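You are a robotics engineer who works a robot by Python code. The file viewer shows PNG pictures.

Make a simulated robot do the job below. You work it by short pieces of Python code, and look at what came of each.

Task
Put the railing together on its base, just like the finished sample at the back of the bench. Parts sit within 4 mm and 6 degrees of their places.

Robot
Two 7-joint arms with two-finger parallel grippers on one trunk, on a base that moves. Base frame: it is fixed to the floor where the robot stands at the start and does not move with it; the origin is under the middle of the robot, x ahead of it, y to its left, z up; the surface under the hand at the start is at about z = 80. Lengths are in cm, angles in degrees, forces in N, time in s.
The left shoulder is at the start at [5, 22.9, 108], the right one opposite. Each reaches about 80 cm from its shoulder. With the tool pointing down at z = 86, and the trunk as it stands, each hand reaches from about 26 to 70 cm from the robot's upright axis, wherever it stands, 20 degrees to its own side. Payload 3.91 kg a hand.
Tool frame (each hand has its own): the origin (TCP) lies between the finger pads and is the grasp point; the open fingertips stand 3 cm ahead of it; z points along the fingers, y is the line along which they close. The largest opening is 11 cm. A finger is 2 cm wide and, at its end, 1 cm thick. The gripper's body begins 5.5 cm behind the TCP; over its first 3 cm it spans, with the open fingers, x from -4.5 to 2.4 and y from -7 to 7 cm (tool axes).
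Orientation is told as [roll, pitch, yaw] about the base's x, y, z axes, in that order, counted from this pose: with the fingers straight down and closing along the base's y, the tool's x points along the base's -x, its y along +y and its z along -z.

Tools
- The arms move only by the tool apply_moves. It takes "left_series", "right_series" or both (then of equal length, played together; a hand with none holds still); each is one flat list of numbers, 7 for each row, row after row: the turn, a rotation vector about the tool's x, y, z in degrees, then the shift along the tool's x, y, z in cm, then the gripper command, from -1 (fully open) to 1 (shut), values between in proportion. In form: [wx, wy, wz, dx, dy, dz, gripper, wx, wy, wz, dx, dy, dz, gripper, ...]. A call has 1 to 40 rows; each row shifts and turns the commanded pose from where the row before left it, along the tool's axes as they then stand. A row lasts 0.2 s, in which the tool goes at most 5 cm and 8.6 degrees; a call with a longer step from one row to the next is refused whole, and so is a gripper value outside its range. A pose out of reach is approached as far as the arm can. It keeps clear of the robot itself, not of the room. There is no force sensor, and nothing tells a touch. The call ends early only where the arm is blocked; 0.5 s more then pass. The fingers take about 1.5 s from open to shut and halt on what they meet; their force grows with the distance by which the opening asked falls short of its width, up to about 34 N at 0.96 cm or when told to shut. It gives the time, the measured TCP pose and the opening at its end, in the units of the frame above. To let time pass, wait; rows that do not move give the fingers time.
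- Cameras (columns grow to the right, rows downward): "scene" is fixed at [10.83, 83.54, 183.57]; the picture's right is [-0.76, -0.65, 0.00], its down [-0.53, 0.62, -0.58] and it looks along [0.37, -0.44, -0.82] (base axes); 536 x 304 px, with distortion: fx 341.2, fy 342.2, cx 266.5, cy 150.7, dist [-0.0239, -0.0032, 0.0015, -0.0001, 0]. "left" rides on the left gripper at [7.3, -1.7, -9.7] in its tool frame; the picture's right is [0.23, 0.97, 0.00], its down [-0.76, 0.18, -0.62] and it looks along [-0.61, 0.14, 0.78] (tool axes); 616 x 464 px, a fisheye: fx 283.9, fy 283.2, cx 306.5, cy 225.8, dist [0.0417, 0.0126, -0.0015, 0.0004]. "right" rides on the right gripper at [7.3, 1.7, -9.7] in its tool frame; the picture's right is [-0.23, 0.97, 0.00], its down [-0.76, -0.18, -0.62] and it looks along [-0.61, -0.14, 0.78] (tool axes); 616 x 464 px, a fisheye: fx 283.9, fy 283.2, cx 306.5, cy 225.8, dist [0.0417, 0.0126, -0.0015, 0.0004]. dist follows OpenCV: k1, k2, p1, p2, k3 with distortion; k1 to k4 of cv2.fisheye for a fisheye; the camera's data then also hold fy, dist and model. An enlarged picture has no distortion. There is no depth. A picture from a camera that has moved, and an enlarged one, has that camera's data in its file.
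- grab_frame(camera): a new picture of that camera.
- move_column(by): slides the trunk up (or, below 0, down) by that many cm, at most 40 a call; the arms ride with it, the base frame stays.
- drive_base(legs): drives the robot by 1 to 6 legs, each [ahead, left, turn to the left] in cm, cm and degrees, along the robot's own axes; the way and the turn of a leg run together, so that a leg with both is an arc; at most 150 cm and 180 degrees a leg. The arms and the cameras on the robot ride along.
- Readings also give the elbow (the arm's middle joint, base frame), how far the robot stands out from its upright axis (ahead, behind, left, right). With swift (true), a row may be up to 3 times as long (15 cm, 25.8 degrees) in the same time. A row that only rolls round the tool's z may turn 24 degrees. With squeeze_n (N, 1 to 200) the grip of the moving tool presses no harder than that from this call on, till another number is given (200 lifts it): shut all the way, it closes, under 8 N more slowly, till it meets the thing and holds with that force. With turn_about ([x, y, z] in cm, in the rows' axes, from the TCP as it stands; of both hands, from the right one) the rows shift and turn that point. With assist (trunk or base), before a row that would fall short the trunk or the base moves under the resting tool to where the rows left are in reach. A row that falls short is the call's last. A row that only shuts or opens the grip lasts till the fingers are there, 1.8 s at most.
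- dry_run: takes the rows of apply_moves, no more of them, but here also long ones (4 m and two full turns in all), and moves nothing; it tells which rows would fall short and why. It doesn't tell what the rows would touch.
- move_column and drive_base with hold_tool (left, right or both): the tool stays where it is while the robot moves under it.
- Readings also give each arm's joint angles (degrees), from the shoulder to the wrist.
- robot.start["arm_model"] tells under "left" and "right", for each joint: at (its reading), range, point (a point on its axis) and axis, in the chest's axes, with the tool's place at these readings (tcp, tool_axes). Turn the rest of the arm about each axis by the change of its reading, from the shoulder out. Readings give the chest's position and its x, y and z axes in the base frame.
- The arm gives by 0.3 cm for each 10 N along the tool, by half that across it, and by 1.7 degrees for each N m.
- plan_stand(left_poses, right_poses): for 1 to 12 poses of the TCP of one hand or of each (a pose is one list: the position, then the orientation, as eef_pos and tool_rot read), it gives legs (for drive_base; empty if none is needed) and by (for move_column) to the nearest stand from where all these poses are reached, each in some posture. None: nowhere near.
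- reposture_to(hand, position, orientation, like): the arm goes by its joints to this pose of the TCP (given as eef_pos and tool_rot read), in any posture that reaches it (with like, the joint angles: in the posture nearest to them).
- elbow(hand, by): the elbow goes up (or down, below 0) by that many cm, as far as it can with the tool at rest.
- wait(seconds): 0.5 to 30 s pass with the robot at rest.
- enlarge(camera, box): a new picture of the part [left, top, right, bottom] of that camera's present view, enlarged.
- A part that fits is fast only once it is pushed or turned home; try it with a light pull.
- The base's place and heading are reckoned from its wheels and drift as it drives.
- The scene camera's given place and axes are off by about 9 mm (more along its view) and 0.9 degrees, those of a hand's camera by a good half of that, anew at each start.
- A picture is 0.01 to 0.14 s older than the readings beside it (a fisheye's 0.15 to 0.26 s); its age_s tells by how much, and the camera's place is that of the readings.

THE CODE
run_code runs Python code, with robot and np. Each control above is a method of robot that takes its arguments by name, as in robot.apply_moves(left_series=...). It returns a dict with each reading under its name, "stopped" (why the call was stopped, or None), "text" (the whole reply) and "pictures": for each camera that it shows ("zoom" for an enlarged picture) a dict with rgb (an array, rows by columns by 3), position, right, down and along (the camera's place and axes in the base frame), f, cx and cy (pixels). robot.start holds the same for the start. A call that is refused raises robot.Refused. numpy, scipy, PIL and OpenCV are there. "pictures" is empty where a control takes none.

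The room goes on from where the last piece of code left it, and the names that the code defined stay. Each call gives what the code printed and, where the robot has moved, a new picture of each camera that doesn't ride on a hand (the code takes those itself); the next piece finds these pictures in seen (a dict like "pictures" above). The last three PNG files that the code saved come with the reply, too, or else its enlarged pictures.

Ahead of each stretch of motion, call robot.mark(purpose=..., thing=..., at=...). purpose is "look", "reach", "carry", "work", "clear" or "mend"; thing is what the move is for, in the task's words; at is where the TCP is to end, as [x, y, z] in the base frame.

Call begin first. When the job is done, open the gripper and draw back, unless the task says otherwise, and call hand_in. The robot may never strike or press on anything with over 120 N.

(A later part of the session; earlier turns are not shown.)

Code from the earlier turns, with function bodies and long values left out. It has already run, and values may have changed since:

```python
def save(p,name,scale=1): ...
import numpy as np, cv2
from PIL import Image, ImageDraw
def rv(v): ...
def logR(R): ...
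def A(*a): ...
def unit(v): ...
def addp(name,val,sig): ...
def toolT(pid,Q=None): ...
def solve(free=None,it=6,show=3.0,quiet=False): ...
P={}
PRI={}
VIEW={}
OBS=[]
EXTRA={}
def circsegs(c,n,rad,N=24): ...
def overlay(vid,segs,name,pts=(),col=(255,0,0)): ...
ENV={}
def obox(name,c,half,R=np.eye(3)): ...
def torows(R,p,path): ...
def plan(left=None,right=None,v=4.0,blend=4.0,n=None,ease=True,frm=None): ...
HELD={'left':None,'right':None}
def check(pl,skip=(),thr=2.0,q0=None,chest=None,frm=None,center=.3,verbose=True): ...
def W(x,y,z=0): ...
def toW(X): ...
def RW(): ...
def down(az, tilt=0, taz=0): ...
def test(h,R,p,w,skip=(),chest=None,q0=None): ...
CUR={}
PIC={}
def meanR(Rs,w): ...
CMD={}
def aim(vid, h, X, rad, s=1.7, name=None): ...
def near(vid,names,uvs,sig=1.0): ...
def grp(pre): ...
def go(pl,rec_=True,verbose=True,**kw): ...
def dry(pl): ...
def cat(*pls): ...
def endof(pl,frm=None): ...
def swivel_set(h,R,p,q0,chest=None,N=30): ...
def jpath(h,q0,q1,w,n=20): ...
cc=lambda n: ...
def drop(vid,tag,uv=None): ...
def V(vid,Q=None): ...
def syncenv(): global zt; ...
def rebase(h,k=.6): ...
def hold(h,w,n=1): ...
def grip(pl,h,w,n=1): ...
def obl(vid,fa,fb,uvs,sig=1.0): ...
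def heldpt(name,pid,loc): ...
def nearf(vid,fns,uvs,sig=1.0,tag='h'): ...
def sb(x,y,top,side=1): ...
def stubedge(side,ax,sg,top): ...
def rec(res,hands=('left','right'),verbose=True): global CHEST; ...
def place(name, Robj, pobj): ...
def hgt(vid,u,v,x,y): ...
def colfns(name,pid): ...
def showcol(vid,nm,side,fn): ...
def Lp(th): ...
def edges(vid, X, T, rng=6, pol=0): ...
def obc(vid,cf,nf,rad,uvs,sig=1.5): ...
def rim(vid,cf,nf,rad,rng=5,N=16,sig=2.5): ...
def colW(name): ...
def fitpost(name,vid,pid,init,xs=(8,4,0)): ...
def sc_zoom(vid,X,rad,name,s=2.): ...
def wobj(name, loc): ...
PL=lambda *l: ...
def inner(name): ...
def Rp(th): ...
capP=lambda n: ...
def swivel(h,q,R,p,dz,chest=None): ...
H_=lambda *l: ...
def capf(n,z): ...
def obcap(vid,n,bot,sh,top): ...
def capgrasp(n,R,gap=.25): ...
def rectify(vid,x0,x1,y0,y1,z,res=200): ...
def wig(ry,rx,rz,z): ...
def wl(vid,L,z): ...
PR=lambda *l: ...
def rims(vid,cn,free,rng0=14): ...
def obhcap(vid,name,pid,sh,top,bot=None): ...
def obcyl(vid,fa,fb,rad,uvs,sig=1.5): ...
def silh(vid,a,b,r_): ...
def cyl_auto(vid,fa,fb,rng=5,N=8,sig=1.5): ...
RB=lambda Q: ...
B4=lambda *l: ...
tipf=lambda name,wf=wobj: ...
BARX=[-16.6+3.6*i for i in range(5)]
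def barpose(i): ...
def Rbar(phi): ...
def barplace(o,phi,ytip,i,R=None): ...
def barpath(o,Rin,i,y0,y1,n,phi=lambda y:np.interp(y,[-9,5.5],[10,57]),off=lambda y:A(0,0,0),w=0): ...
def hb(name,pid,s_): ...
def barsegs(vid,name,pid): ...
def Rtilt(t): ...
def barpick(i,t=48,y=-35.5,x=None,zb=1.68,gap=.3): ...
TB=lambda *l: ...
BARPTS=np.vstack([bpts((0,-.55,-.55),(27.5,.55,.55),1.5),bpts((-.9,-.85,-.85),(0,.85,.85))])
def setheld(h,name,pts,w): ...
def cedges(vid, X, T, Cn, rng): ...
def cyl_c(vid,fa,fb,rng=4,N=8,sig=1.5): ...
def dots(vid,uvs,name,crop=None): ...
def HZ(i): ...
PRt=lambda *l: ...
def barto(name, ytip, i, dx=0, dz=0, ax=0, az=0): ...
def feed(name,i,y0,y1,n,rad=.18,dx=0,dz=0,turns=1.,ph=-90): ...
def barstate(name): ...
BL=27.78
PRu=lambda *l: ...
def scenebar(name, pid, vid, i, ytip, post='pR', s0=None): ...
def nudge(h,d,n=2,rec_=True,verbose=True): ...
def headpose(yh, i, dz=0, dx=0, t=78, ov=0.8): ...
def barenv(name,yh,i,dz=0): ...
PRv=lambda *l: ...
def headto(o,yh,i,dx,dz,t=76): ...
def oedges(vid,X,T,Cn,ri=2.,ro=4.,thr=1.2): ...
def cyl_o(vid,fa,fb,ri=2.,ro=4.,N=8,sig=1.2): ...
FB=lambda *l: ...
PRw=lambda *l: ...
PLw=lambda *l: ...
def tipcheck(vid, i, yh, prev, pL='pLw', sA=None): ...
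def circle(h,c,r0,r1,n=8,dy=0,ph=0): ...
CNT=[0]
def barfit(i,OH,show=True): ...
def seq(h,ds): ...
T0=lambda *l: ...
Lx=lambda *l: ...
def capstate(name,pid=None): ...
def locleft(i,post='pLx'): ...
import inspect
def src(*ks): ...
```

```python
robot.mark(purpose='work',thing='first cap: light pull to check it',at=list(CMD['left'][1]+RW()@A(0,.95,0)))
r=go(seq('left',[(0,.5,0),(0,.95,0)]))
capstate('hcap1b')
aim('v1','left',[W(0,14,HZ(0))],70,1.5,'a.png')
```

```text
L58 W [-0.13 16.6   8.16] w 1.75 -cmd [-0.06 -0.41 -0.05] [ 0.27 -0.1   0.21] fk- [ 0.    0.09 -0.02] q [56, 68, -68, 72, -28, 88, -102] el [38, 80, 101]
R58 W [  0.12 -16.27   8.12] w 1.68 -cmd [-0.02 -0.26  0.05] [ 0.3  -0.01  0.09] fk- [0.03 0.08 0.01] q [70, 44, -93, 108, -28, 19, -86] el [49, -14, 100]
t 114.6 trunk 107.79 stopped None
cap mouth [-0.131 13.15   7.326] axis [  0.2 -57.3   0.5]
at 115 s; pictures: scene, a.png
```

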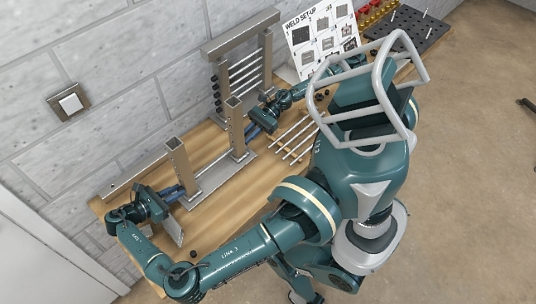

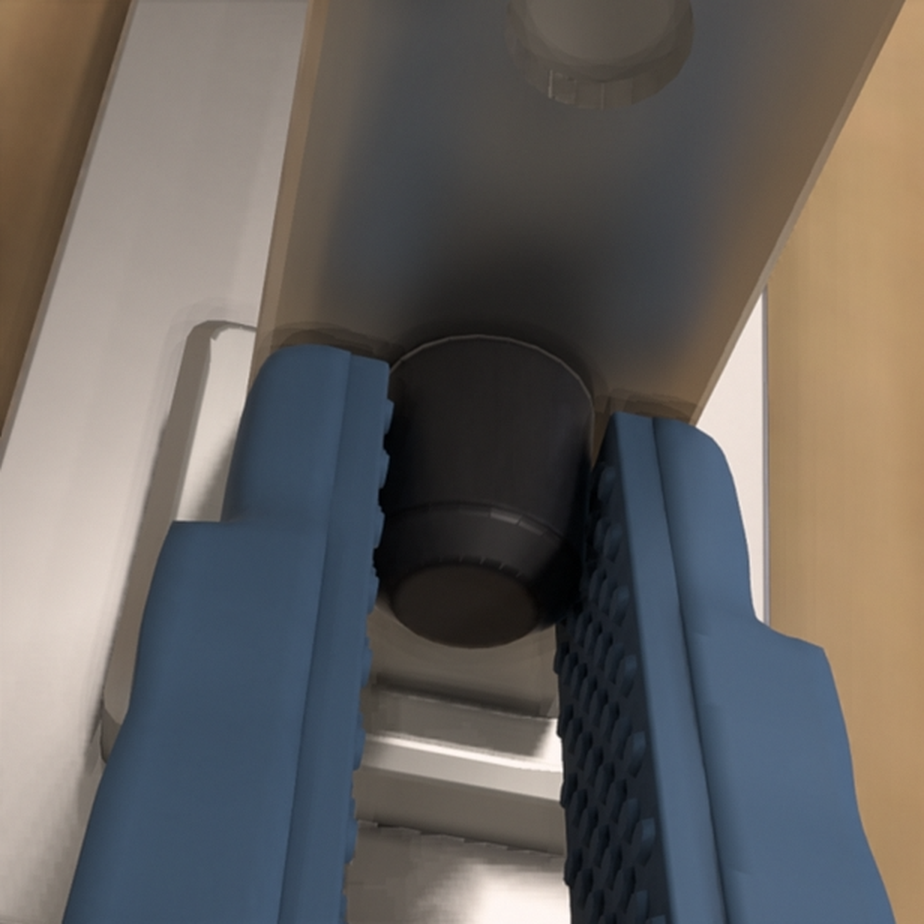

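```python
print(P['hcap1b'],P.get('hcap1'),[k for k in P if k.startswith('hb') or k.startswith('bar')][:20])
print(sorted(ENV))
print({h:(HELD[h]['w'],HELD[h]['pts'].shape) for h in HELD})
for t in (0,10,20):
    Rc=RW()@down(270,t,90);pc=capgrasp('capL2',Rc);print(t,np.round(toW(pc),2),end=' ');test('left',Rc,pc,3.4,skip=('capL2',))
    e=Rc.T@(capP('capL2')-pc);Ro=Rc.T@(RW()@down(270));addp('tmpc',[*e,*logR(Ro)],np.ones(6));print('  inhand',np.round(P['tmpc'],2))
    for i in (1,4):
        R_,p_=place('tmpc',Lp(90),W(0,15,HZ(i)));print('  ',i,end=' ');test('left',R_,p_,1.8,skip=('postL',))
for t in (48,50):
  for y in (-35.5,-33):
    R_,p_=barpick(3,t,y);print(t,y,np.round(toW(p_),2),end=' ');test('right',R_,p_,2.8,skip=('bar3',))
```

```text
[ 0.363  0.01   3.533 -0.016 19.939  0.003] [ 0.369 -0.001  3.479 -0.015 19.634  0.003] ['hb0', 'hb1', 'hb1b', 'hb1c', 'hb1c_u1', 'hb1c_u2', 'hb1c_u3', 'hb1c_u4']
['bar0', 'bar1', 'bar2', 'bar3', 'barA', 'barAh', 'base', 'capL2', 'capL3', 'capR1', 'capR2', 'col1', 'col2', 'endL', 'endR', 'head0', 'head1', 'head2', 'head3', 'knob0', 'knob1', 'knob2', 'knob3', 'mitre1', 'mitre2', 'mitre3', 'mitreL', 'plate', 'postL', 'postR', 'rail', 'sadL', 'sadLp', 'sadR', 'sadRp', 'sampbase', 'sample', 'sign', 'strip1', 'strip2', 'stubL', 'stubR', 'studs', 'table', 'wall']
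Traceback (most recent call last):
  File "code110", line 4, in <module>
    print({h:(HELD[h]['w'],HELD[h]['pts'].shape) for h in HELD})
              ~~~~~~~^^^^^
TypeError: 'NoneType' object is not subscriptable
at 115 s; pictures: none, as the robot has not moved
```

```python
print({h:(None if HELD[h] is None else (HELD[h]['w'],HELD[h]['pts'].shape)) for h in HELD})
CAPPTS=(HELD['left']['pts']-P['hcap1b'][:3])@rv(P['hcap1b'][3:]);print(CAPPTS.min(0),CAPPTS.max(0))
HELD['left']=None;HELD['right']=None
barenv('barA',-13.05,0);obox('capA',W(0,14.1,HZ(0)),(.95,1,.95),RW())
for t in (0,10,20):
    Rc=RW()@down(270,t,90);pc=capgrasp('capL2',Rc);print(t,np.round(toW(pc),2),end=' ');test('left',Rc,pc,3.4,skip=('capL2',))
    e=Rc.T@(capP('capL2')-pc);Ro=Rc.T@(RW()@down(270));addp('tmpc',[*e,*logR(Ro)],np.ones(6));print('  inhand',np.round(P['tmpc'],2))
    for i in (1,4):
        R_,p_=place('tmpc',Lp(90),W(0,15,HZ(i)));print('  ',i,end=' ');test('left',R_,p_,1.8,skip=('postL',))
for t in (48,50):
  for y in (-35.5,-33):
    R_,p_=barpick(3,t,y);print(t,y,np.round(toW(p_),2),end=' ');test('right',R_,p_,2.8,skip=('bar3',))
for k in ['hb0','hb1','hb1b','hb1c']: print(k,np.round(P[k],2))
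```

```text
{'left': (1.75, (26, 3)), 'right': None}
[-0.985 -1.011 -2.086] [ 1.043  0.989 -0.058]
0 [-12.16  31.01   3.25] left marg 36 [56.0, 95.0, -69.0, 108.0, -91.0, 77.0, -82.0] [26.0, 83.0, 109.0] [(0.2, ('table', 'finger')), (4.5, ('mitreL', 'finger')), (5.2, ('capL3', 'finger')), (5.3, ('endL', 'finger'))]
  inhand [0.   0.   3.25 0.   0.   0.  ]
   1 left marg 16 [52.0, 64.0, -63.0, 62.0, -12.0, 99.0, -105.0] [39.0, 79.0, 99.0] [(2.1, ('capA', 'finger')), (2.5, ('barA', 'finger')), (2.6, ('sadLp', 'body')), (3.0, ('mitreL', 'body'))]
   4 left marg 18 [63.0, 70.0, -60.0, 71.0, -10.0, 97.0, -89.0] [38.0, 81.0, 103.0] [(13.0, ('sadLp', 'body')), (14.1, ('capA', 'finger')), (14.1, ('sadLp', 'wrist2')), (14.4, ('sadLp', 'wrist'))]
10 [-12.16  30.59   3.37] left marg 30 [57.0, 94.0, -70.0, 114.0, -103.0, 81.0, -72.0] [27.0, 83.0, 109.0] [(0.3, ('table', 'finger')), (3.7, ('mitreL', 'finger')), (4.7, ('mitreL', 'body')), (4.9, ('capL3', 'finger'))]
  inhand [0.   0.   3.25 0.   0.   0.  ]
   1 left marg 16 [52.0, 64.0, -63.0, 62.0, -12.0, 99.0, -105.0] [39.0, 79.0, 99.0] [(2.1, ('capA', 'finger')), (2.5, ('barA', 'finger')), (2.6, ('sadLp', 'body')), (3.0, ('mitreL', 'body'))]
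   4 left marg 18 [63.0, 70.0, -60.0, 71.0, -10.0, 97.0, -89.0] [38.0, 81.0, 103.0] [(13.0, ('sadLp', 'body')), (14.1, ('capA', 'finger')), (14.1, ('sadLp', 'wrist2')), (14.4, ('sadLp', 'wrist'))]
20 [-12.16  30.14   3.39] left marg 25 [58.0, 92.0, -71.0, 119.0, -114.0, 86.0, -64.0] [28.0, 83.0, 108.0] [(0.2, ('table', 'finger')), (2.9, ('mitreL', 'finger')), (3.8, ('mitreL', 'body')), (4.4, ('capL3', 'finger'))]
  inhand [0.   0.   3.25 0.   0.   0.  ]
   1 left marg 16 [52.0, 64.0, -63.0, 62.0, -12.0, 99.0, -105.0] [39.0, 79.0, 99.0] [(2.1, ('capA', 'finger')), (2.5, ('barA', 'finger')), (2.6, ('sadLp', 'body')), (3.0, ('mitreL', 'body'))]
   4 left marg 18 [63.0, 70.0, -60.0, 71.0, -10.0, 97.0, -89.0] [38.0, 81.0, 103.0] [(13.0, ('sadLp', 'body')), (14.1, ('capA', 'finger')), (14.1, ('sadLp', 'wrist2')), (14.4, ('sadLp', 'wrist'))]
48 -35.5 [ -5.8  -36.98   3.01] right marg 20 [74.0, 78.0, -98.0, 124.0, -62.0, 40.0, -64.0] [35.0, -23.0, 105.0] [(0.1, ('bar2', 'finger')), (0.3, ('table', 'finger')), (2.0, ('bar2', 'body')), (2.5, ('bar1', 'body'))]
48 -33 [ -5.8  -34.48   3.01] right marg 19 [76.0, 74.0, -100.0, 125.0, -66.0, 37.0, -57.0] [37.0, -23.0, 105.0] [(0.1, ('bar2', 'finger')), (0.3, ('table', 'finger')), (2.0, ('bar2', 'body')), (2.5, ('bar1', 'body'))]
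50 -35.5 [ -5.8  -37.02   2.96] right marg 21 [72.0, 79.0, -97.0, 123.0, -59.0, 39.0, -68.0] [35.0, -24.0, 105.0] [(0.1, ('bar2', 'finger')), (0.3, ('table', 'finger')), (1.6, ('bar2', 'body')), (2.2, ('strip1', 'body'))]
50 -33 [ -5.8  -34.52   2.96] right marg 20 [74.0, 75.0, -99.0, 124.0, -63.0, 36.0, -61.0] [37.0, -23.0, 105.0] [(0.1, ('bar2', 'finger')), (0.3, ('table', 'finger')), (1.6, ('bar2', 'body')), (2.3, ('bar1', 'body'))]
hb0 [ -1.89   0.     1.68   0.   -15.15  -0.05]
hb1 [-10.59  -0.    -3.53   0.   -31.03  -0.05]
hb1b [-10.61  -0.01  -3.5    0.   -30.54  -0.11]
hb1c [-10.61  -0.01  -3.51   0.   -30.39  -0.14]
at 115 s; pictures: none, as the robot has not moved
```

```python
def sh(h,d,w=None,frm=None):
    R,p,w0=(frm or CMD)[h];return (R,p+RW()@A(*d),w0 if w is None else w)
def sethand(name,R,p,Ro,po,sig=(.15,.05,.15,.3,1.5,.3)):
    P.pop(name,None);PRI.pop(name,None);addp(name,[*(R.T@(po-p)),*logR(R.T@Ro)],A(*sig))
Rc=RW()@down(270,12,90);pc=capgrasp('capL2',Rc)
Rb,pb=barpick(3,50,-33.5)
rel={'left':[sh('left',(0,-.3,0),3.2)]*3,'right':[sh('right',(0,-.4,0),2.7)]*3}
f=endof(rel)
pl=plan(left=[sh('left',(0,4,.5),frm=f),(RW()@down(270,-30,90),W(-6,28,13),3.4),(Rc,pc-Rc[:,2]*4.5,3.4)],
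        right=[sh('right',(0,-4,.3),frm=f),(Rtilt(60),W(-4,-28,9.5),2.6),(Rb,pb+A(0,0,3.3),2.6)],frm=f)
pl=cat(rel,pl);print(len(pl['left']));check(pl,thr=2.5);dry(pl)
```

```text
18
rows 18 ikerr {'left': 0.0, 'right': 0.0} self 26.8 ('finger', 'finger', 0)
  near: ['r postR-finger 0.3@0', 'r barAh-finger 0.3@0', 'l capA-finger 0.5@0', 'l postL-finger 0.6@0', 'r barA-finger 0.7@0', 'l barA-finger 0.9@0', 'r bar3-finger 1.4@17', 'r bar2-finger 1.4@17', 'r stubR-finger 1.5@0', 'l stubL-finger 1.8@0', 'l mitreL-body 2.3@0']
  left q end [67.0, 94.0, -71.0, 117.0, -102.0, 90.0, -71.0] margin [97.0, 53.0, 76.0, 27.0, 62.0, 19.0, 69.0] elbow [26.0, 83.0, 109.0]
  right q end [79.0, 77.0, -98.0, 126.0, -61.0, 40.0, -59.0] margin [86.0, 68.0, 45.0, 18.0, 103.0, 75.0, 87.0] elbow [36.0, -23.0, 106.0]
dry: every row is in reach
at 115 s; pictures: scene
```

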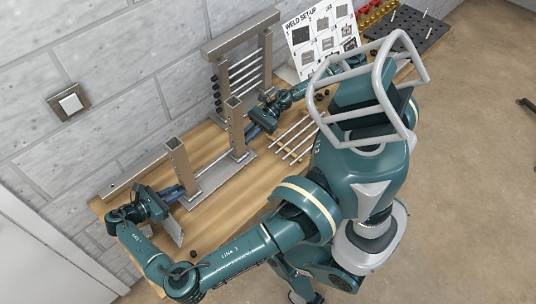

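```python
def part(pl,a,b=None): return {h:pl[h][a:b] for h in pl}
robot.mark(purpose='clear',thing='first bar and its cap',at=list(pl['right'][5][1]))
go(part(pl,0,3),rec_=False)
robot.mark(purpose='reach',thing='second bar and second cap',at=list(pb))
r=go(part(pl,3))
aim('c2','left',[capP('capL2'),capP('capL2')+A(0,0,2)],45,1.5,'a.png')
overlay(CUR['right'],silh(CUR['right'],W(BARX[3],-48.4,1.68),W(BARX[3],-20.6,1.68),.59)+silh(CUR['right'],W(BARX[2],-48.4,1.68),W(BARX[2],-20.6,1.68),.59),'b.png')
```

```text
L59 W [-12.09  29.44   7.72] w 3.44 -cmd [ 0.06 -0.13 -0.06] [-0.23 -0.24 -0.04] fk- [ 0.04 -0.02 -0.03] q [64, 94, -68, 117, -101, 89, -71] el [26, 84, 109]
R59 W [ -5.82 -34.93   6.35] w 2.67 -cmd [-0.01  0.09  0.1 ] [-0.    0.07  0.07] fk- [-0.03 -0.01 -0.01] q [96, 76, -116, 127, -56, 37, -62] el [36, -23, 108]
t 119.2 trunk 107.8 stopped None
at 119 s; pictures: scene, a.png, b.png
```

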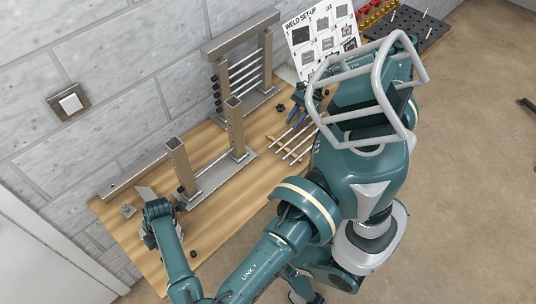

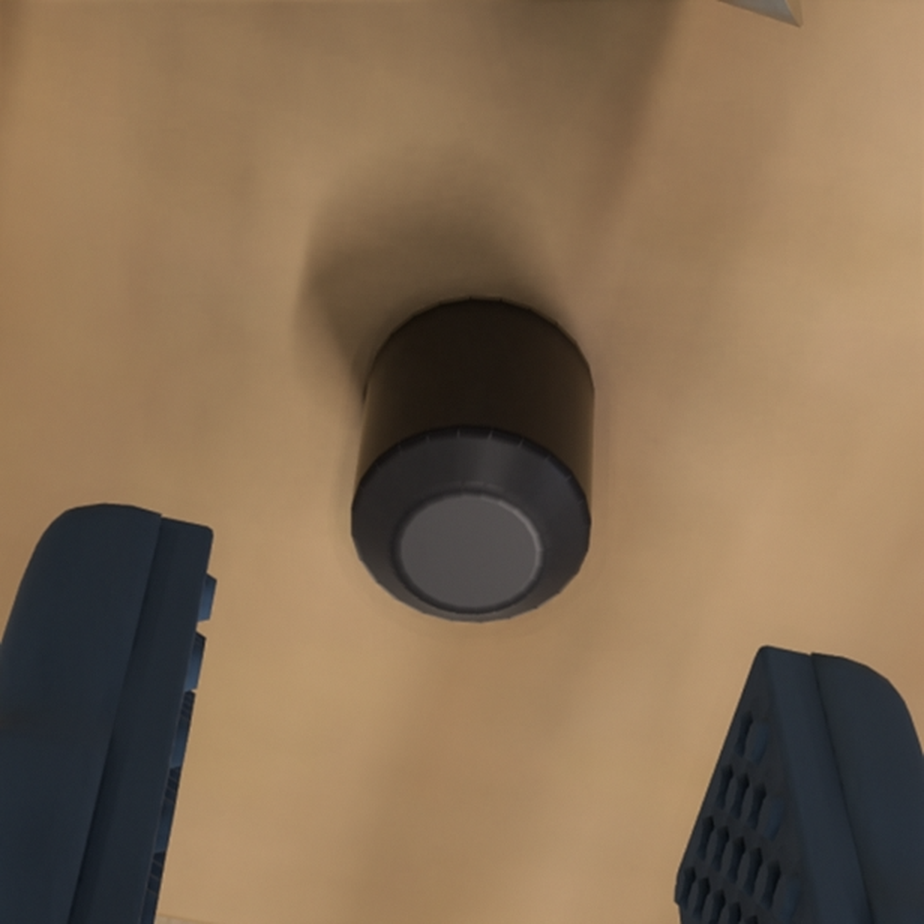

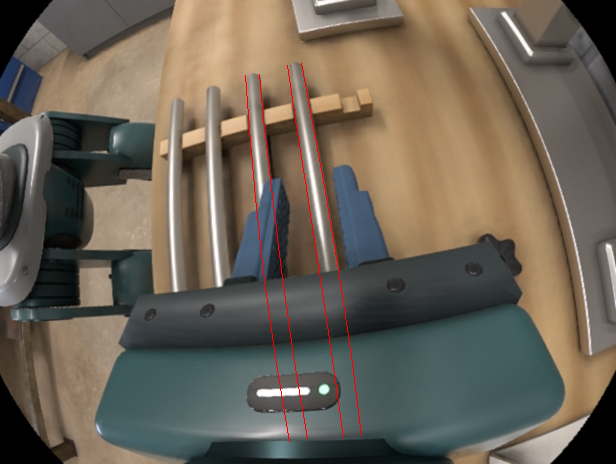

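```python
print(P['capL2'],P['dcap'],P['hcap'])
obcap('c2','capL2',[(375,360),(420,312),(480,297),(540,315),(585,365)],[(352,520),(380,458),(470,428),(560,462),(590,525),(560,590),(480,620),(400,603)],[(397,550),(425,503),(470,492),(520,508),(543,553),(520,598),(470,612),(420,598)])
solve(free=['capL2','pose_'+CUR['left']],quiet=True);print(P['capL2'],toW(capP('capL2')),P['pose_'+CUR['left']])
pc=capgrasp('capL2',Rc)
aim('b2','right',[W(BARX[3],-20.6,1.68),W(BARX[3],-33,1.68)],25,1.5)
overlay('b2',silh('b2',W(BARX[3],-48.4,1.68),W(BARX[3],-20.6,1.68),.59)+circsegs(W(BARX[3],-20.62,1.68),RW()[:,1],.5),'b.png')
```

```text
[55.001 78.888] [0.951 0.583 1.752] [2.049]
[54.97  78.875] [-12.194  30.991   0.   ] [ 0.032  0.17  -0.27   0.787  0.105 -0.201]
at 119 s; pictures: b.png
```

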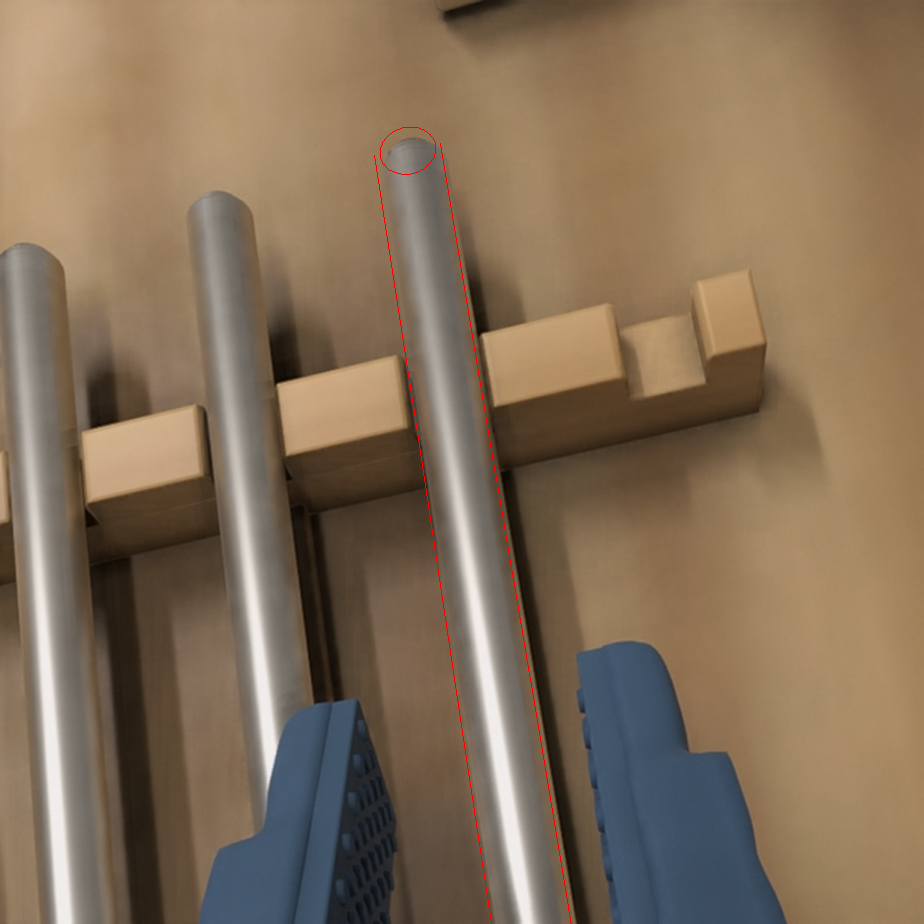

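```python
print([ (k) for k in EXTRA if 'cap' in str(k).lower()][:20], len(EXTRA), type(OBS), len(OBS))
def fresh(name,val,sig):
    P.pop(name,None);PRI.pop(name,None);addp(name,val,A(*sig) if not np.isscalar(sig) else sig)
class Tmp:
    def __enter__(s): s.k=set(EXTRA);s.n=len(OBS);return s
    def __exit__(s,*a):
        for k in set(EXTRA)-s.k: del EXTRA[k]
print([k for k in EXTRA if 'c2' in str(k)])
```

```text
[] 108 <class 'list'> 315
['hc2z', 'L17_c2', 'hc2same', 'C261_c2', 'C262_c2', 'C263_c2']
at 119 s; pictures: none, as the robot has not moved
```

```python
bad=('c2','b2','v1','v2')
print([(o[0],o[4]) for o in OBS if o[0] in bad],[k for k in EXTRA if k.split('_')[-1] in bad])
OBS[:]=[o for o in OBS if o[0] not in bad]
for k in [k for k in EXTRA if k.split('_')[-1] in bad and k not in('C261_c2','C262_c2','C263_c2')]: del EXTRA[k]
P['pose_'+CUR['left']][:]=0
solve(free=['capL2','pose_'+CUR['left']],quiet=True);print(P['capL2'],toW(capP('capL2')),P['pose_'+CUR['left']])
print([np.round(EXTRA[k](P),1) for k in ('C261_c2','C262_c2','C263_c2')])
def U(pre='u'):
    CNT[0]+=1;return '%sZ%d'%(pre,CNT[0])
```

```text
[('b2', 'col2_1'), ('b2', 'col2_0'), ('b2', 'col2_3'), ('b2', 'col2_2'), ('c2', 'h'), ('c2', 'h'), ('c2', 'h'), ('c2', 'h')] ['L17_c2', 'C261_c2', 'C262_c2', 'C263_c2']
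[54.988 78.882] [-12.176  31.      0.   ] [ 0.065  0.041  0.037  0.005 -0.005 -0.002]
[array([-0.3, -0.1,  0.4, -0.3, -0.8]), array([-0.7,  0.2,  0.2,  0.4, -0.2, -0.8, -1. ,  0.4]), array([-1.1, -0.3,  0.2,  0.8,  0. ,  0.5,  0.4,  0.9])]
at 119 s; pictures: none, as the robot has not moved
```

```python
pc=capgrasp('capL2',Rc)+A(-.04,0,0)
pl=plan(left=[(Rc,pc,3.4)],right=[(Rb,pb,2.6)],n=4)
r=go(pl,rec_=False)
r=go({h:[(CMD[h][0],CMD[h][1],0.)] for h in CMD})
Rl,pl_=toolT(CUR['left']);sethand('hcap2',Rl,pl_,RW()@down(270),capP('capL2'));P['hcap2'][1]=0;PRI['hcap2'][0][1]=0
Rr,pr_=toolT(CUR['right']);sethand('hb2',Rr,pr_,RW()@down(90),W(BARX[3],-48.55,1.68),(.2,.02,.2,.01,1.5,.3));P['hb2'][1]=0;PRI['hb2'][0][1]=0
print(np.round(P['hcap2'],2),np.round(P['hb2'],2),PRI['hb2'])
```

```text
L60 W [-12.08  30.35   3.38] w 1.72 -cmd [ 0.13 -0.15  0.  ] [ 0.14  0.13 -0.07] fk- [ 0.02 -0.02 -0.01] q [61, 93, -73, 115, -105, 82, -70] el [27, 84, 108]
R60 W [ -5.85 -34.88   3.07] w 1.12 -cmd [-0.04  0.14  0.12] [0.04 0.08 0.03] fk- [-0.01 -0.1  -0.05] q [94, 74, -121, 124, -55, 32, -68] el [37, -23, 107]
t 121.4 trunk 107.88 stopped None
[ 0.08  0.    3.45  0.13 12.13 -0.09] [ -9.85   0.    -9.58  -0.09 -50.04  -0.01] (array([ -9.847,   0.   ,  -9.578,  -0.087, -50.036,  -0.005]), array([0.2 , 0.02, 0.2 , 0.01, 1.5 , 0.3 ]))
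at 121 s; pictures: scene
```

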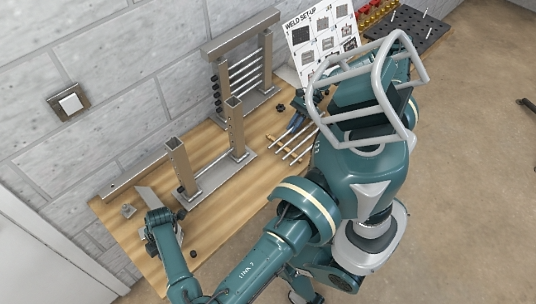

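```python
setheld('left','hcap2',CAPPTS,1.75);setheld('right','hb2',BARPTS,1.12)
for k in('bar3','head3','capL2'): ENV.pop(k,None)
Rt,pt=barto('hb2',-13.9,1)
Rl,pl_=place('hcap2',Lp(90),W(0,15.6,HZ(1)))
pl=plan(left=[sh('left',(0,0,5)),(RW()@down(270,-35,90),W(-4,26,14),0),(Rl,pl_+RW()@A(0,3,0),0),(Rl,pl_,0)],
        right=[sh('right',(0,0,4.5)),(Rt,pt+RW()@A(-.5,-4,0),0),(Rt,pt,0)])
print(len(pl['left']));check(pl,thr=2.);dry(pl)
```

```text
17
rows 17 ikerr {'left': 0.0, 'right': 0.0} self 29.8 ('held', 'held', 16)
  near: ['r strip1-held -0.4@0', 'r strip2-held -0.2@0', 'r table-finger 0.7@0', 'r bar2-finger 0.9@0', 'r table-held 1.1@0', 'r postR-held 1.2@16', 'l table-held 1.4@0', 'l table-finger 1.6@0', 'r head2-held 1.9@0', 'r bar2-body 2.0@0']
  left q end [57.0, 68.0, -64.0, 65.0, -22.0, 97.0, -101.0] margin [101.0, 52.0, 75.0, 29.0, 60.0, 14.0, 70.0] elbow [38.0, 80.0, 101.0]
  right q end [85.0, 61.0, -90.0, 118.0, -63.0, 46.0, -42.0] margin [79.0, 71.0, 30.0, 18.0, 101.0, 68.0, 106.0] elbow [44.0, -20.0, 106.0]
dry: every row is in reach
at 121 s; pictures: scene
```

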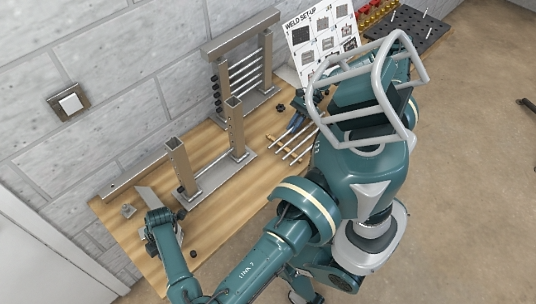

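```python
print([np.round(toW(x[1]),2).tolist() for x in pl['right'][:4]])
robot.mark(purpose='carry',thing='second bar to its hole, second cap',at=list(pt))
r=go(pl)
barstate('hb2')
vr=U('r');aim(vr,'right',[W(0,-13,HZ(1)),W(0,-17,HZ(1))],45,1.5)
overlay(vr,barsegs(vr,'hb2',CUR['right'])+circsegs(PR(0,-2,10)(P),RW()[:,1],P['rhole'][0]),'a.png')
save(PIC['right'],'b.png',1.5)
```

```text
[[-5.8, -35.02, 3.34], [-5.8, -35.02, 4.13], [-5.8, -35.02, 5.23], [-5.55, -34.88, 6.2]]
L61 W [ 0.16 18.92 12.13] w 1.72 -cmd [ 0.15 -0.08  0.04] [-0.04 -0.04  0.18] fk- [-0.02 -0.04 -0.01] q [58, 68, -66, 66, -22, 96, -101] el [38, 80, 101]
R61 W [ -0.08 -27.91  12.99] w 1.12 -cmd [-0.06  0.1   0.16] [-0.02  0.04 -0.08] fk- [-0.05  0.01 -0.03] q [103, 59, -111, 118, -52, 38, -48] el [44, -19, 111]
t 125.3 trunk 107.89 stopped None
tip [ -0.051 -13.801  11.593] head [ -0.091 -41.581  11.603]
at 125 s; pictures: scene, a.png, b.png
```

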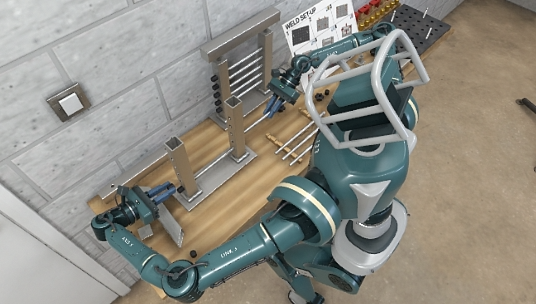

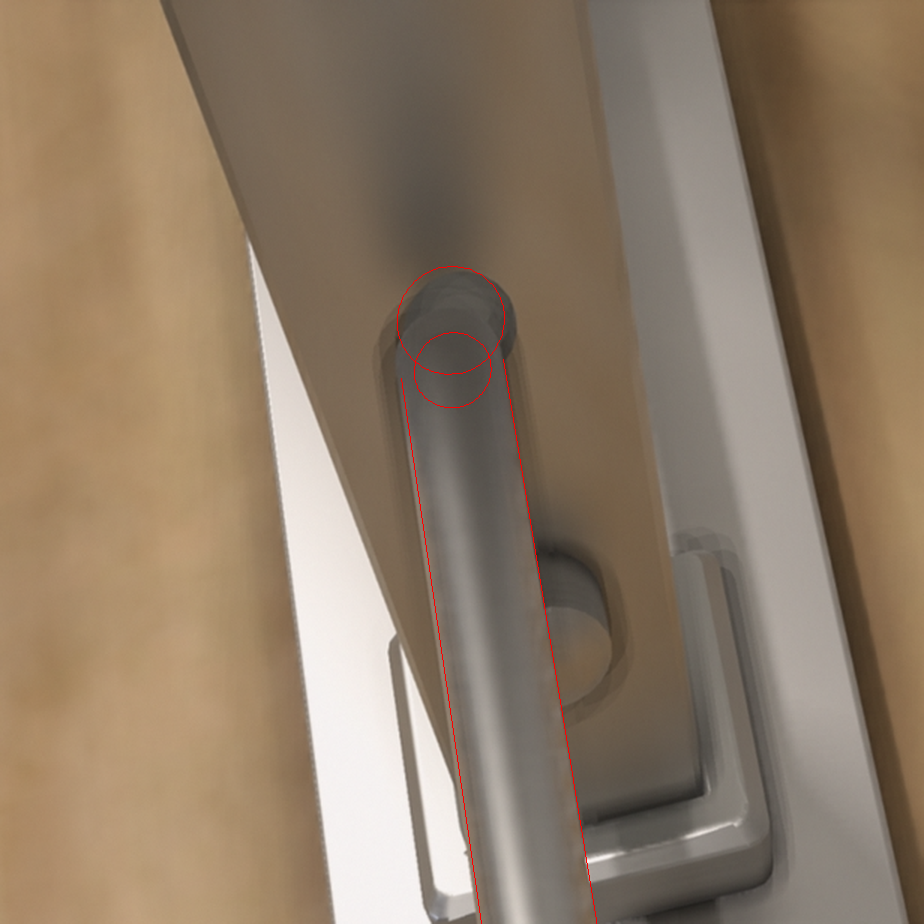

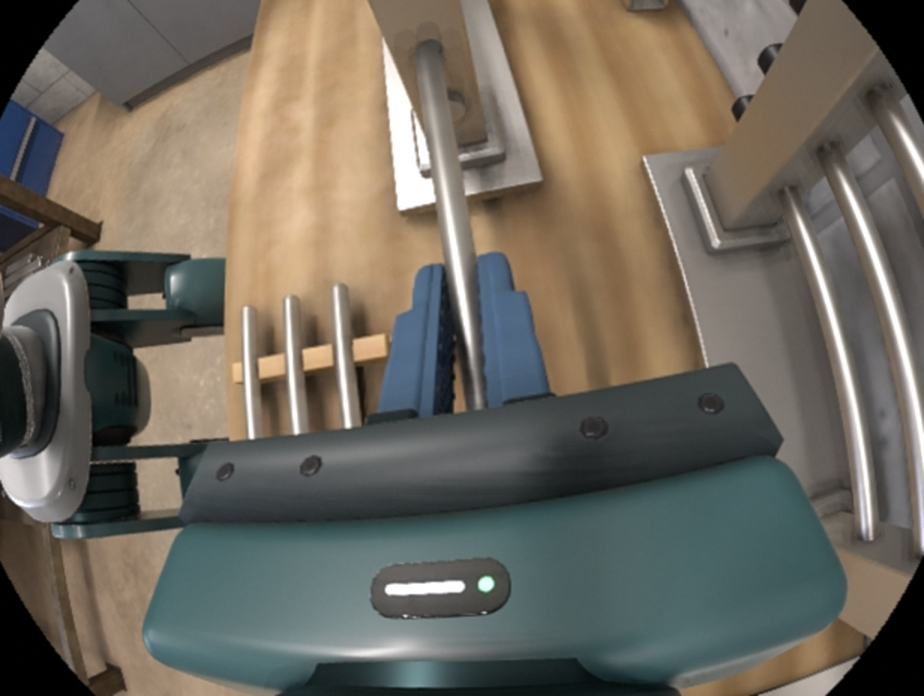

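```python
def enh(vid,name,lo=None,hi=None):
    p=VIEW[vid]['pic'];s=VIEW[vid]['s'];im=Image.fromarray(p['rgb']);im=im.resize((int(im.width*s),int(im.height*s)),Image.BICUBIC);a=np.array(im).astype(float)
    l,h=np.percentile(a.mean(2),[1,85]);l=lo if lo is not None else l;h=hi if hi is not None else h
    Image.fromarray(np.clip((a-l+8)*235/(h-l+8),0,255).astype(np.uint8)).save(name)
vr=U('r');aim(vr,'right',[W(0,-13,HZ(1)),W(0,-15.5,HZ(1))],38,1.5);enh(vr,'a.png',55,135)
vs=U('s');scenebar('hb2',CUR['right'],vs,1,-13.8)
overlay(vs,barsegs(vs,'hb2_'+vs,CUR['right']),'b.png')
```

```text
tip [ -0.05 -13.8   11.88] hole [  0.05 -12.95  11.44] diag 0.141 angle -49.45
at 125 s; pictures: a.png, b.png
```

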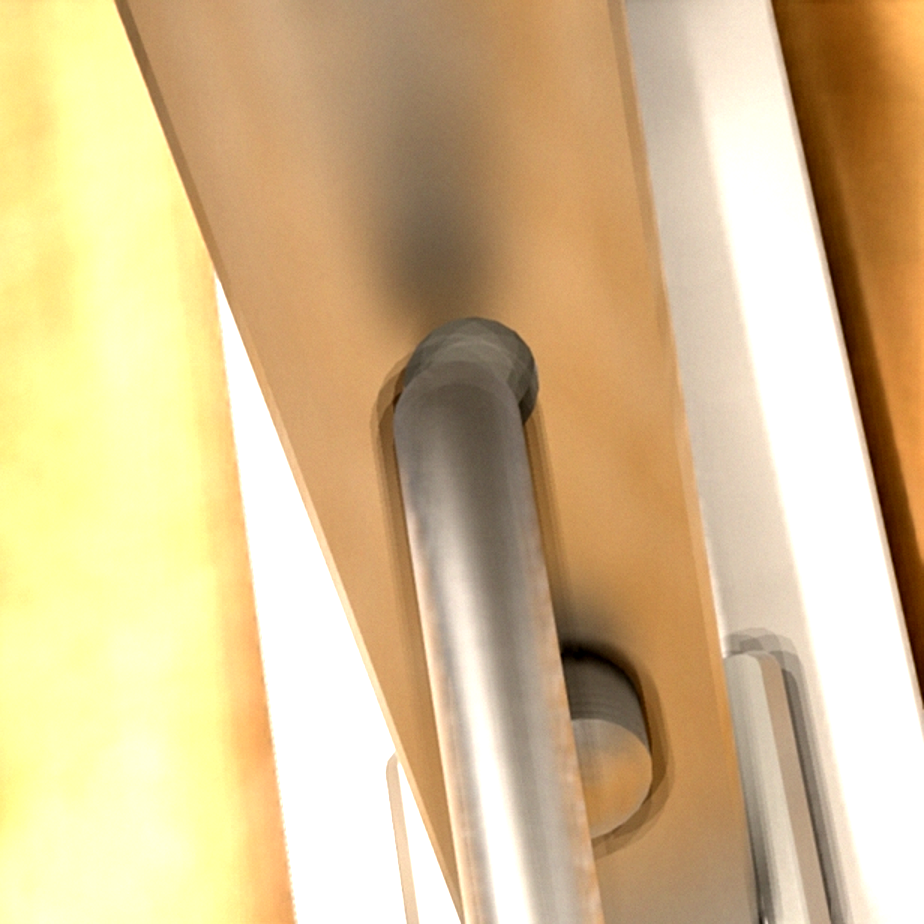

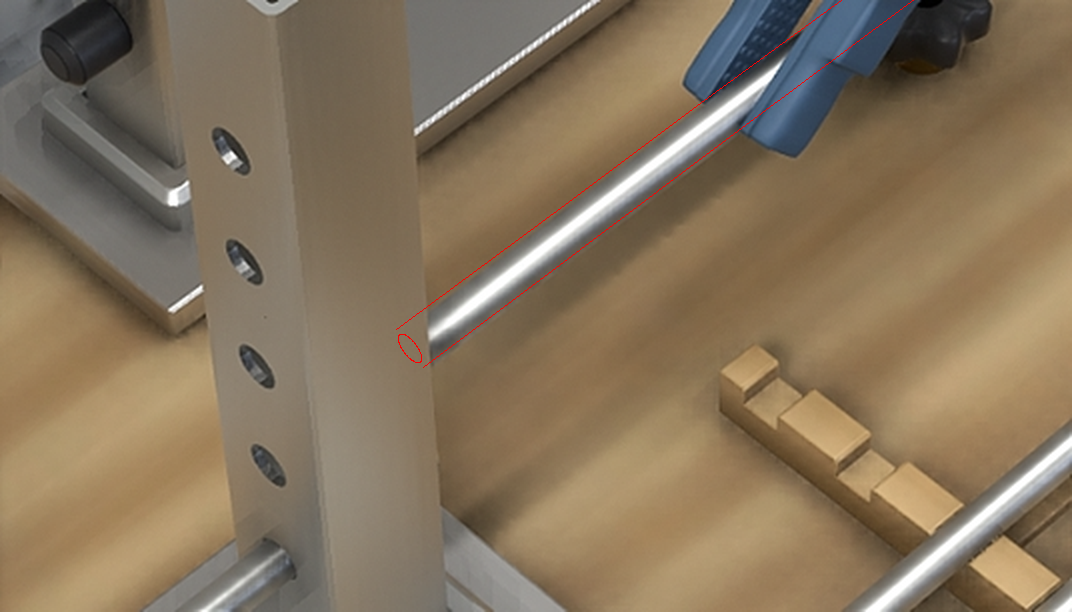

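```python
def tipfit(name,i,vr,rimpts,edgepts,tippts,sg=15.0,post='pR'):
    pid=CUR['right'];vs=U('s');nm=U('hb');pn=U('p');e0=P[name].copy();Ro=rv(e0[3:]);g0=e0[:3]+Ro@A(sg,0,0)
    with Tmp():
        addp(nm,e0.copy(),A(1,.3,1,.01,1.5,.3));addp(pn,P[post].copy(),A(.08,.1,.02,.15,.1,.5))
        EXTRA[nm+'g']=lambda Q:Ro.T@(Q[nm][:3]+rv(Q[nm][3:])@A(sg,0,0)-g0)/A(.2,.025,.08)
        Pp=lambda *l:wobj(pn,l);fr=[nm,pn,'pose_'+pid]
        if rimpts: obc(vr,Pp(0,-2,6+4*i),Pp(0,-3,6+4*i),lambda Q:Q['rhole'][0],rimpts,2)
        if edgepts: obcyl(vr,hb(nm,pid,15),hb(nm,pid,BL),RB,edgepts,2)
        if tippts: obc(vr,hb(nm,pid,BL),hb(nm,pid,BL+1),lambda Q:Q['dbar'][0]-.15,tippts,4)
        solve(free=fr,quiet=True)
        yt=toW(hb(nm,pid,BL)(P))[1];s1=BL-max(0,yt+14.9)-.3
        aim(vs,'scene',[W(0,-11,HZ(i)),W(0,-11,HZ(i)+4),W(0,-11,HZ(i)-4),W(0,yt-BL+sg+1,HZ(i))],7,2.)
        js=[j for j in range(i,min(5,i+3))]
        for j in js: rim(vs,Pp(0,2,6+4*j),Pp(0,3,6+4*j),lambda Q:Q['rhole'][0],5)
        solve(free=fr,quiet=True)
        for rep in range(2):
            with Tmp():
                u=cyl_c(vs,hb(nm,pid,sg+2),hb(nm,pid,s1),5,10);solve(free=fr,quiet=True)
        t_=toW(hb(nm,pid,BL)(P));h_=toW(Pp(0,-2,6+4*i)(P));d=unit(t_-toW(hb(nm,pid,0)(P)))
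        print(' tip',np.round(t_,2),'hole',np.round(h_,2),'tip-hole',np.round(t_-h_,2),'diag %.3f'%((t_-h_)@A(.85,0,.53)),'dir deg',np.round(np.degrees(d[[0,2]]),2),'inhand',np.round(P[nm],2),'pose',np.round(P['pose_'+pid][:3],2),'post',np.round(P[pn],2))
        if vr: overlay(vr,barsegs(vr,nm,pid)+circsegs(Pp(0,-2,6+4*i)(P),RW()[:,1],P['rhole'][0]),'a.png')
        dots(vs,u,'b.png')
    return nm,t_-h_
nm,e=tipfit('hb2',1,vr,[(404,375),(420,342),(445,324),(472,318),(500,325),(525,345),(537,378),(533,412)],[(396,440),(406,520),(420,620),(438,760),(458,900),(523,425),(542,540),(560,650),(580,790),(597,900)],[(415,380),(440,363),(470,360),(497,372)])
print(P['dbar'],P['rhole'])
```

```text
tip [ -0.08 -13.67  11.88] hole [  0.08 -12.95  11.43] tip-hole [-0.15 -0.73  0.44] diag 0.105 dir deg [0.02 0.42] inhand [ -9.77   0.01  -9.52  -0.09 -49.61  -0.06] pose [-0.    0.03  0.05] post [  0.03 -10.95   1.43  -0.03   0.08   0.86]
[ 0.59   0.879  0.903 27.78 ] [0.624]
at 125 s; pictures: a.png, b.png
```

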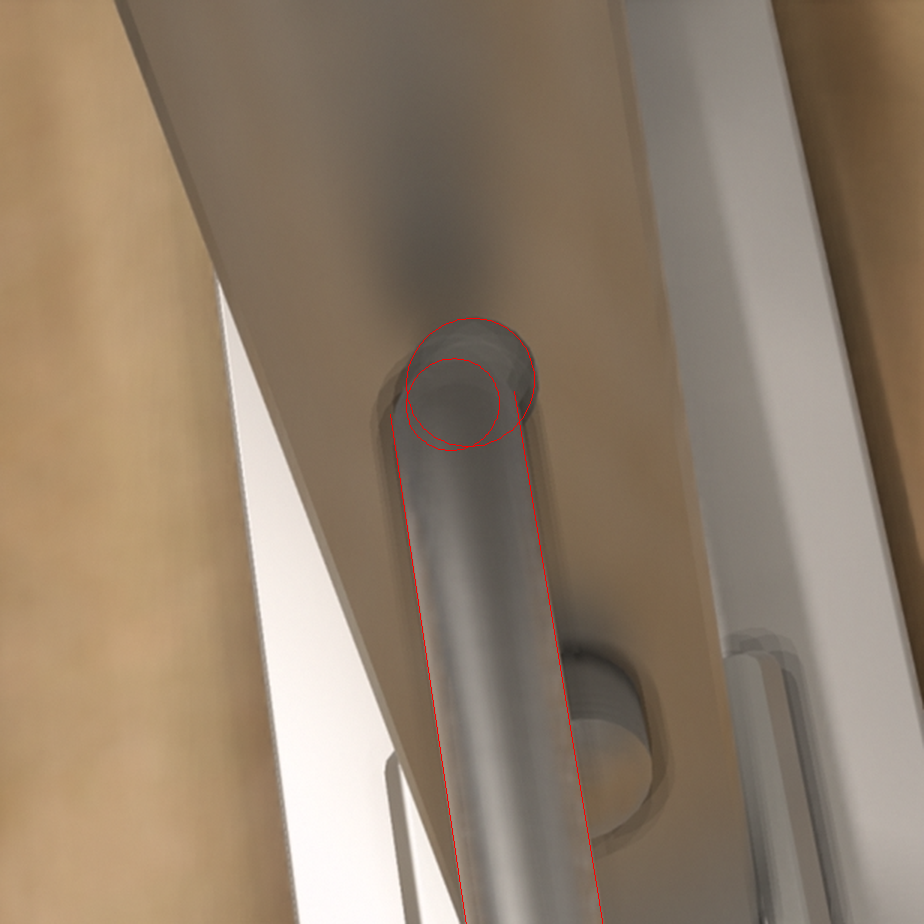

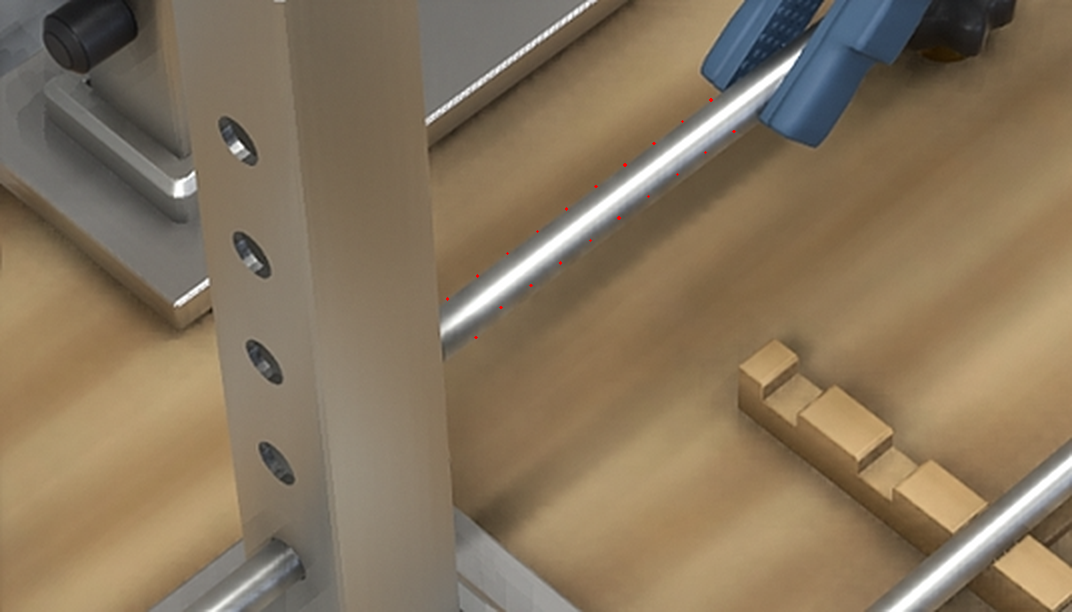

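```python
P['hb2']=P[nm].copy()
robot.mark(purpose='work',thing='second bar through the right post',at=list(CMD['right'][1]+RW()@A(.15,11.5,-.38)))
r=nudge('right',(.15,.45,-.38))
barstate('hb2')
vr=U('r');aim(vr,'right',[W(0,-13,HZ(1)),W(0,-15.5,HZ(1))],38,1.5);enh(vr,'c.png',55,135)
```

```text
L62 W [ 0.14 18.94 12.09] w 1.72 -cmd [ 0.12 -0.05  0.01] [-0.03 -0.06  0.23] fk- [-0.03 -0.01 -0.  ] q [58, 68, -66, 65, -22, 96, -102] el [38, 80, 101]
R62 W [  0.16 -27.44  12.57] w 1.12 -cmd [0.03 0.12 0.11] [ 0.02  0.06 -0.03] fk- [-0.05 -0.06 -0.  ] q [104, 58, -112, 118, -52, 36, -50] el [45, -19, 112]
t 125.9 trunk 108.02 stopped None
tip [  0.159 -13.229  11.407] head [  0.164 -41.008  11.191]
at 126 s; pictures: scene, c.png
```

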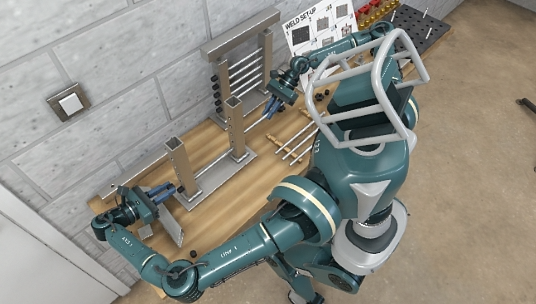

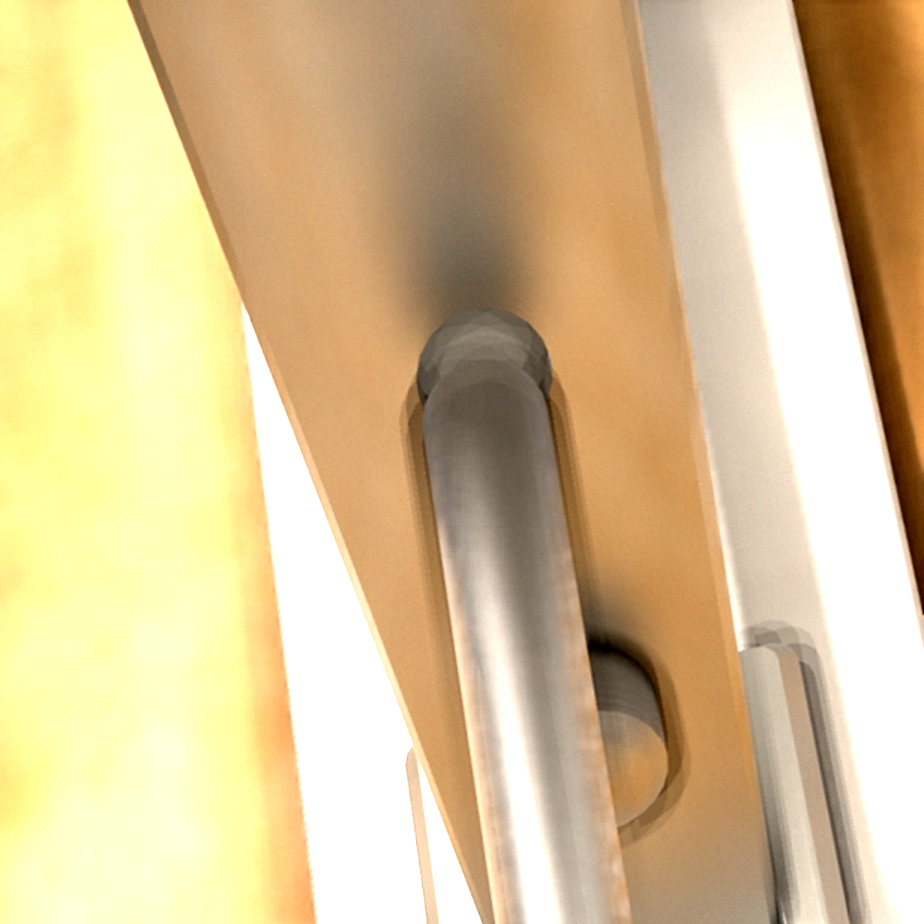

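```python
nm,e=tipfit('hb2',1,vr,[(418,380),(424,348),(448,320),(483,309),(518,318),(543,345),(551,375),(547,400),(424,403)],[(425,430),(437,530),(450,630),(465,750),(486,900),(553,430),(570,540),(588,650),(607,780),(626,900)],[(444,381),(470,363),(500,360),(527,372)])
```

```text
tip [  0.11 -13.38  11.56] hole [  0.15 -12.94  11.44] tip-hole [-0.04 -0.44  0.12] diag 0.033 dir deg [0.02 0.39] inhand [ -9.75  -0.01  -9.72  -0.09 -49.66   0.02] pose [-0.06 -0.    0.03] post [  0.08 -10.95   1.44  -0.03   0.08   1.43]
at 126 s; pictures: a.png, b.png
```

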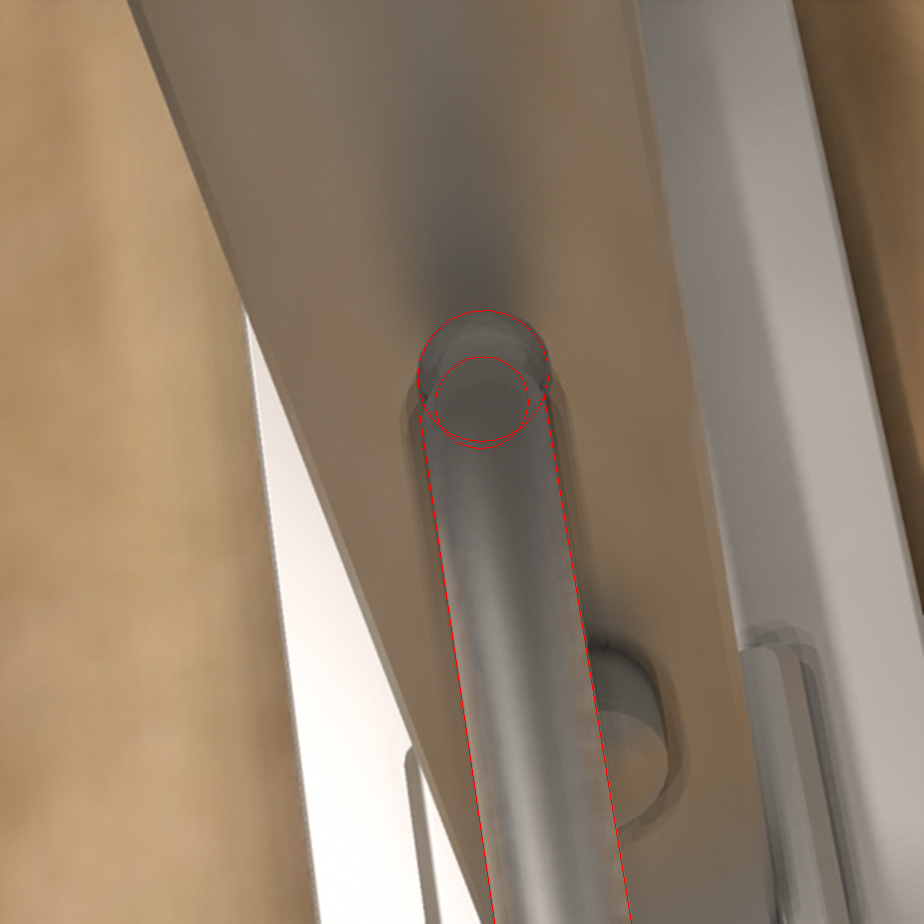

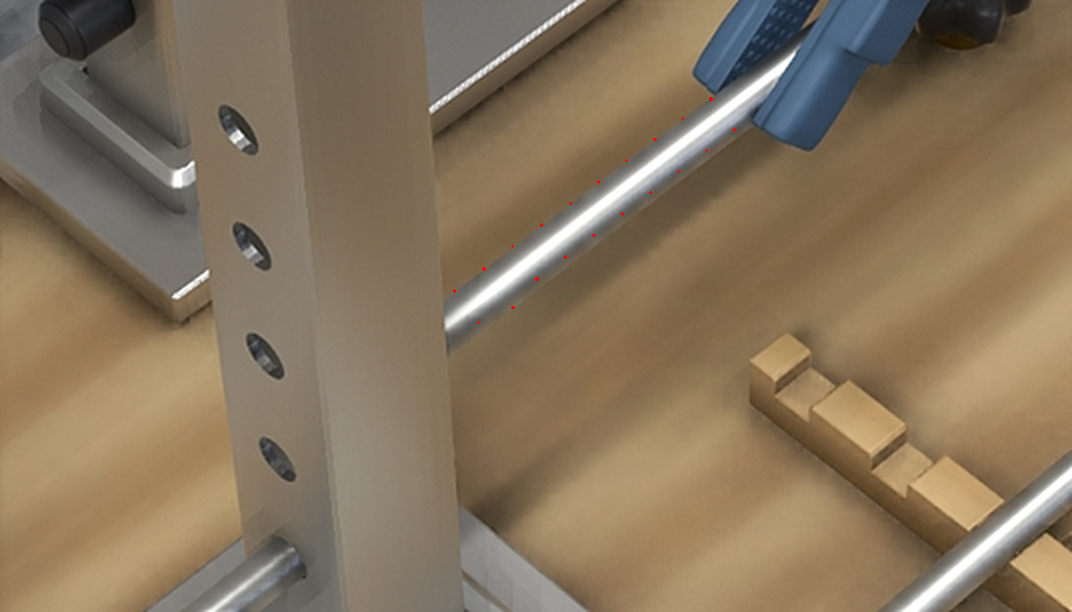

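```python
P['hb2']=P[nm].copy()
r=go(seq('right',[(0,.45,-.04),(0,.95,-.04)]))
barstate('hb2')
vr=U('r');aim(vr,'right',[W(0,-13,HZ(1)),W(0,-15.5,HZ(1))],38,1.5);enh(vr,'c.png',55,135)
```

```text
L63 W [ 0.14 18.93 12.13] w 1.72 -cmd [ 0.13 -0.06  0.05] [-0.03 -0.1   0.19] fk- [-0.01 -0.01  0.03] q [58, 68, -66, 65, -22, 96, -102] el [38, 80, 101]
R63 W [  0.05 -26.55  12.49] w 1.12 -cmd [-0.09  0.07  0.07] [0.25 0.04 0.  ] fk- [-0.04  0.03 -0.04] q [103, 56, -113, 118, -52, 35, -48] el [45, -18, 112]
t 126.6 trunk 108.03 stopped None
tip [  0.052 -12.478  11.503] head [  0.043 -40.256  11.204]
at 127 s; pictures: scene, c.png
```

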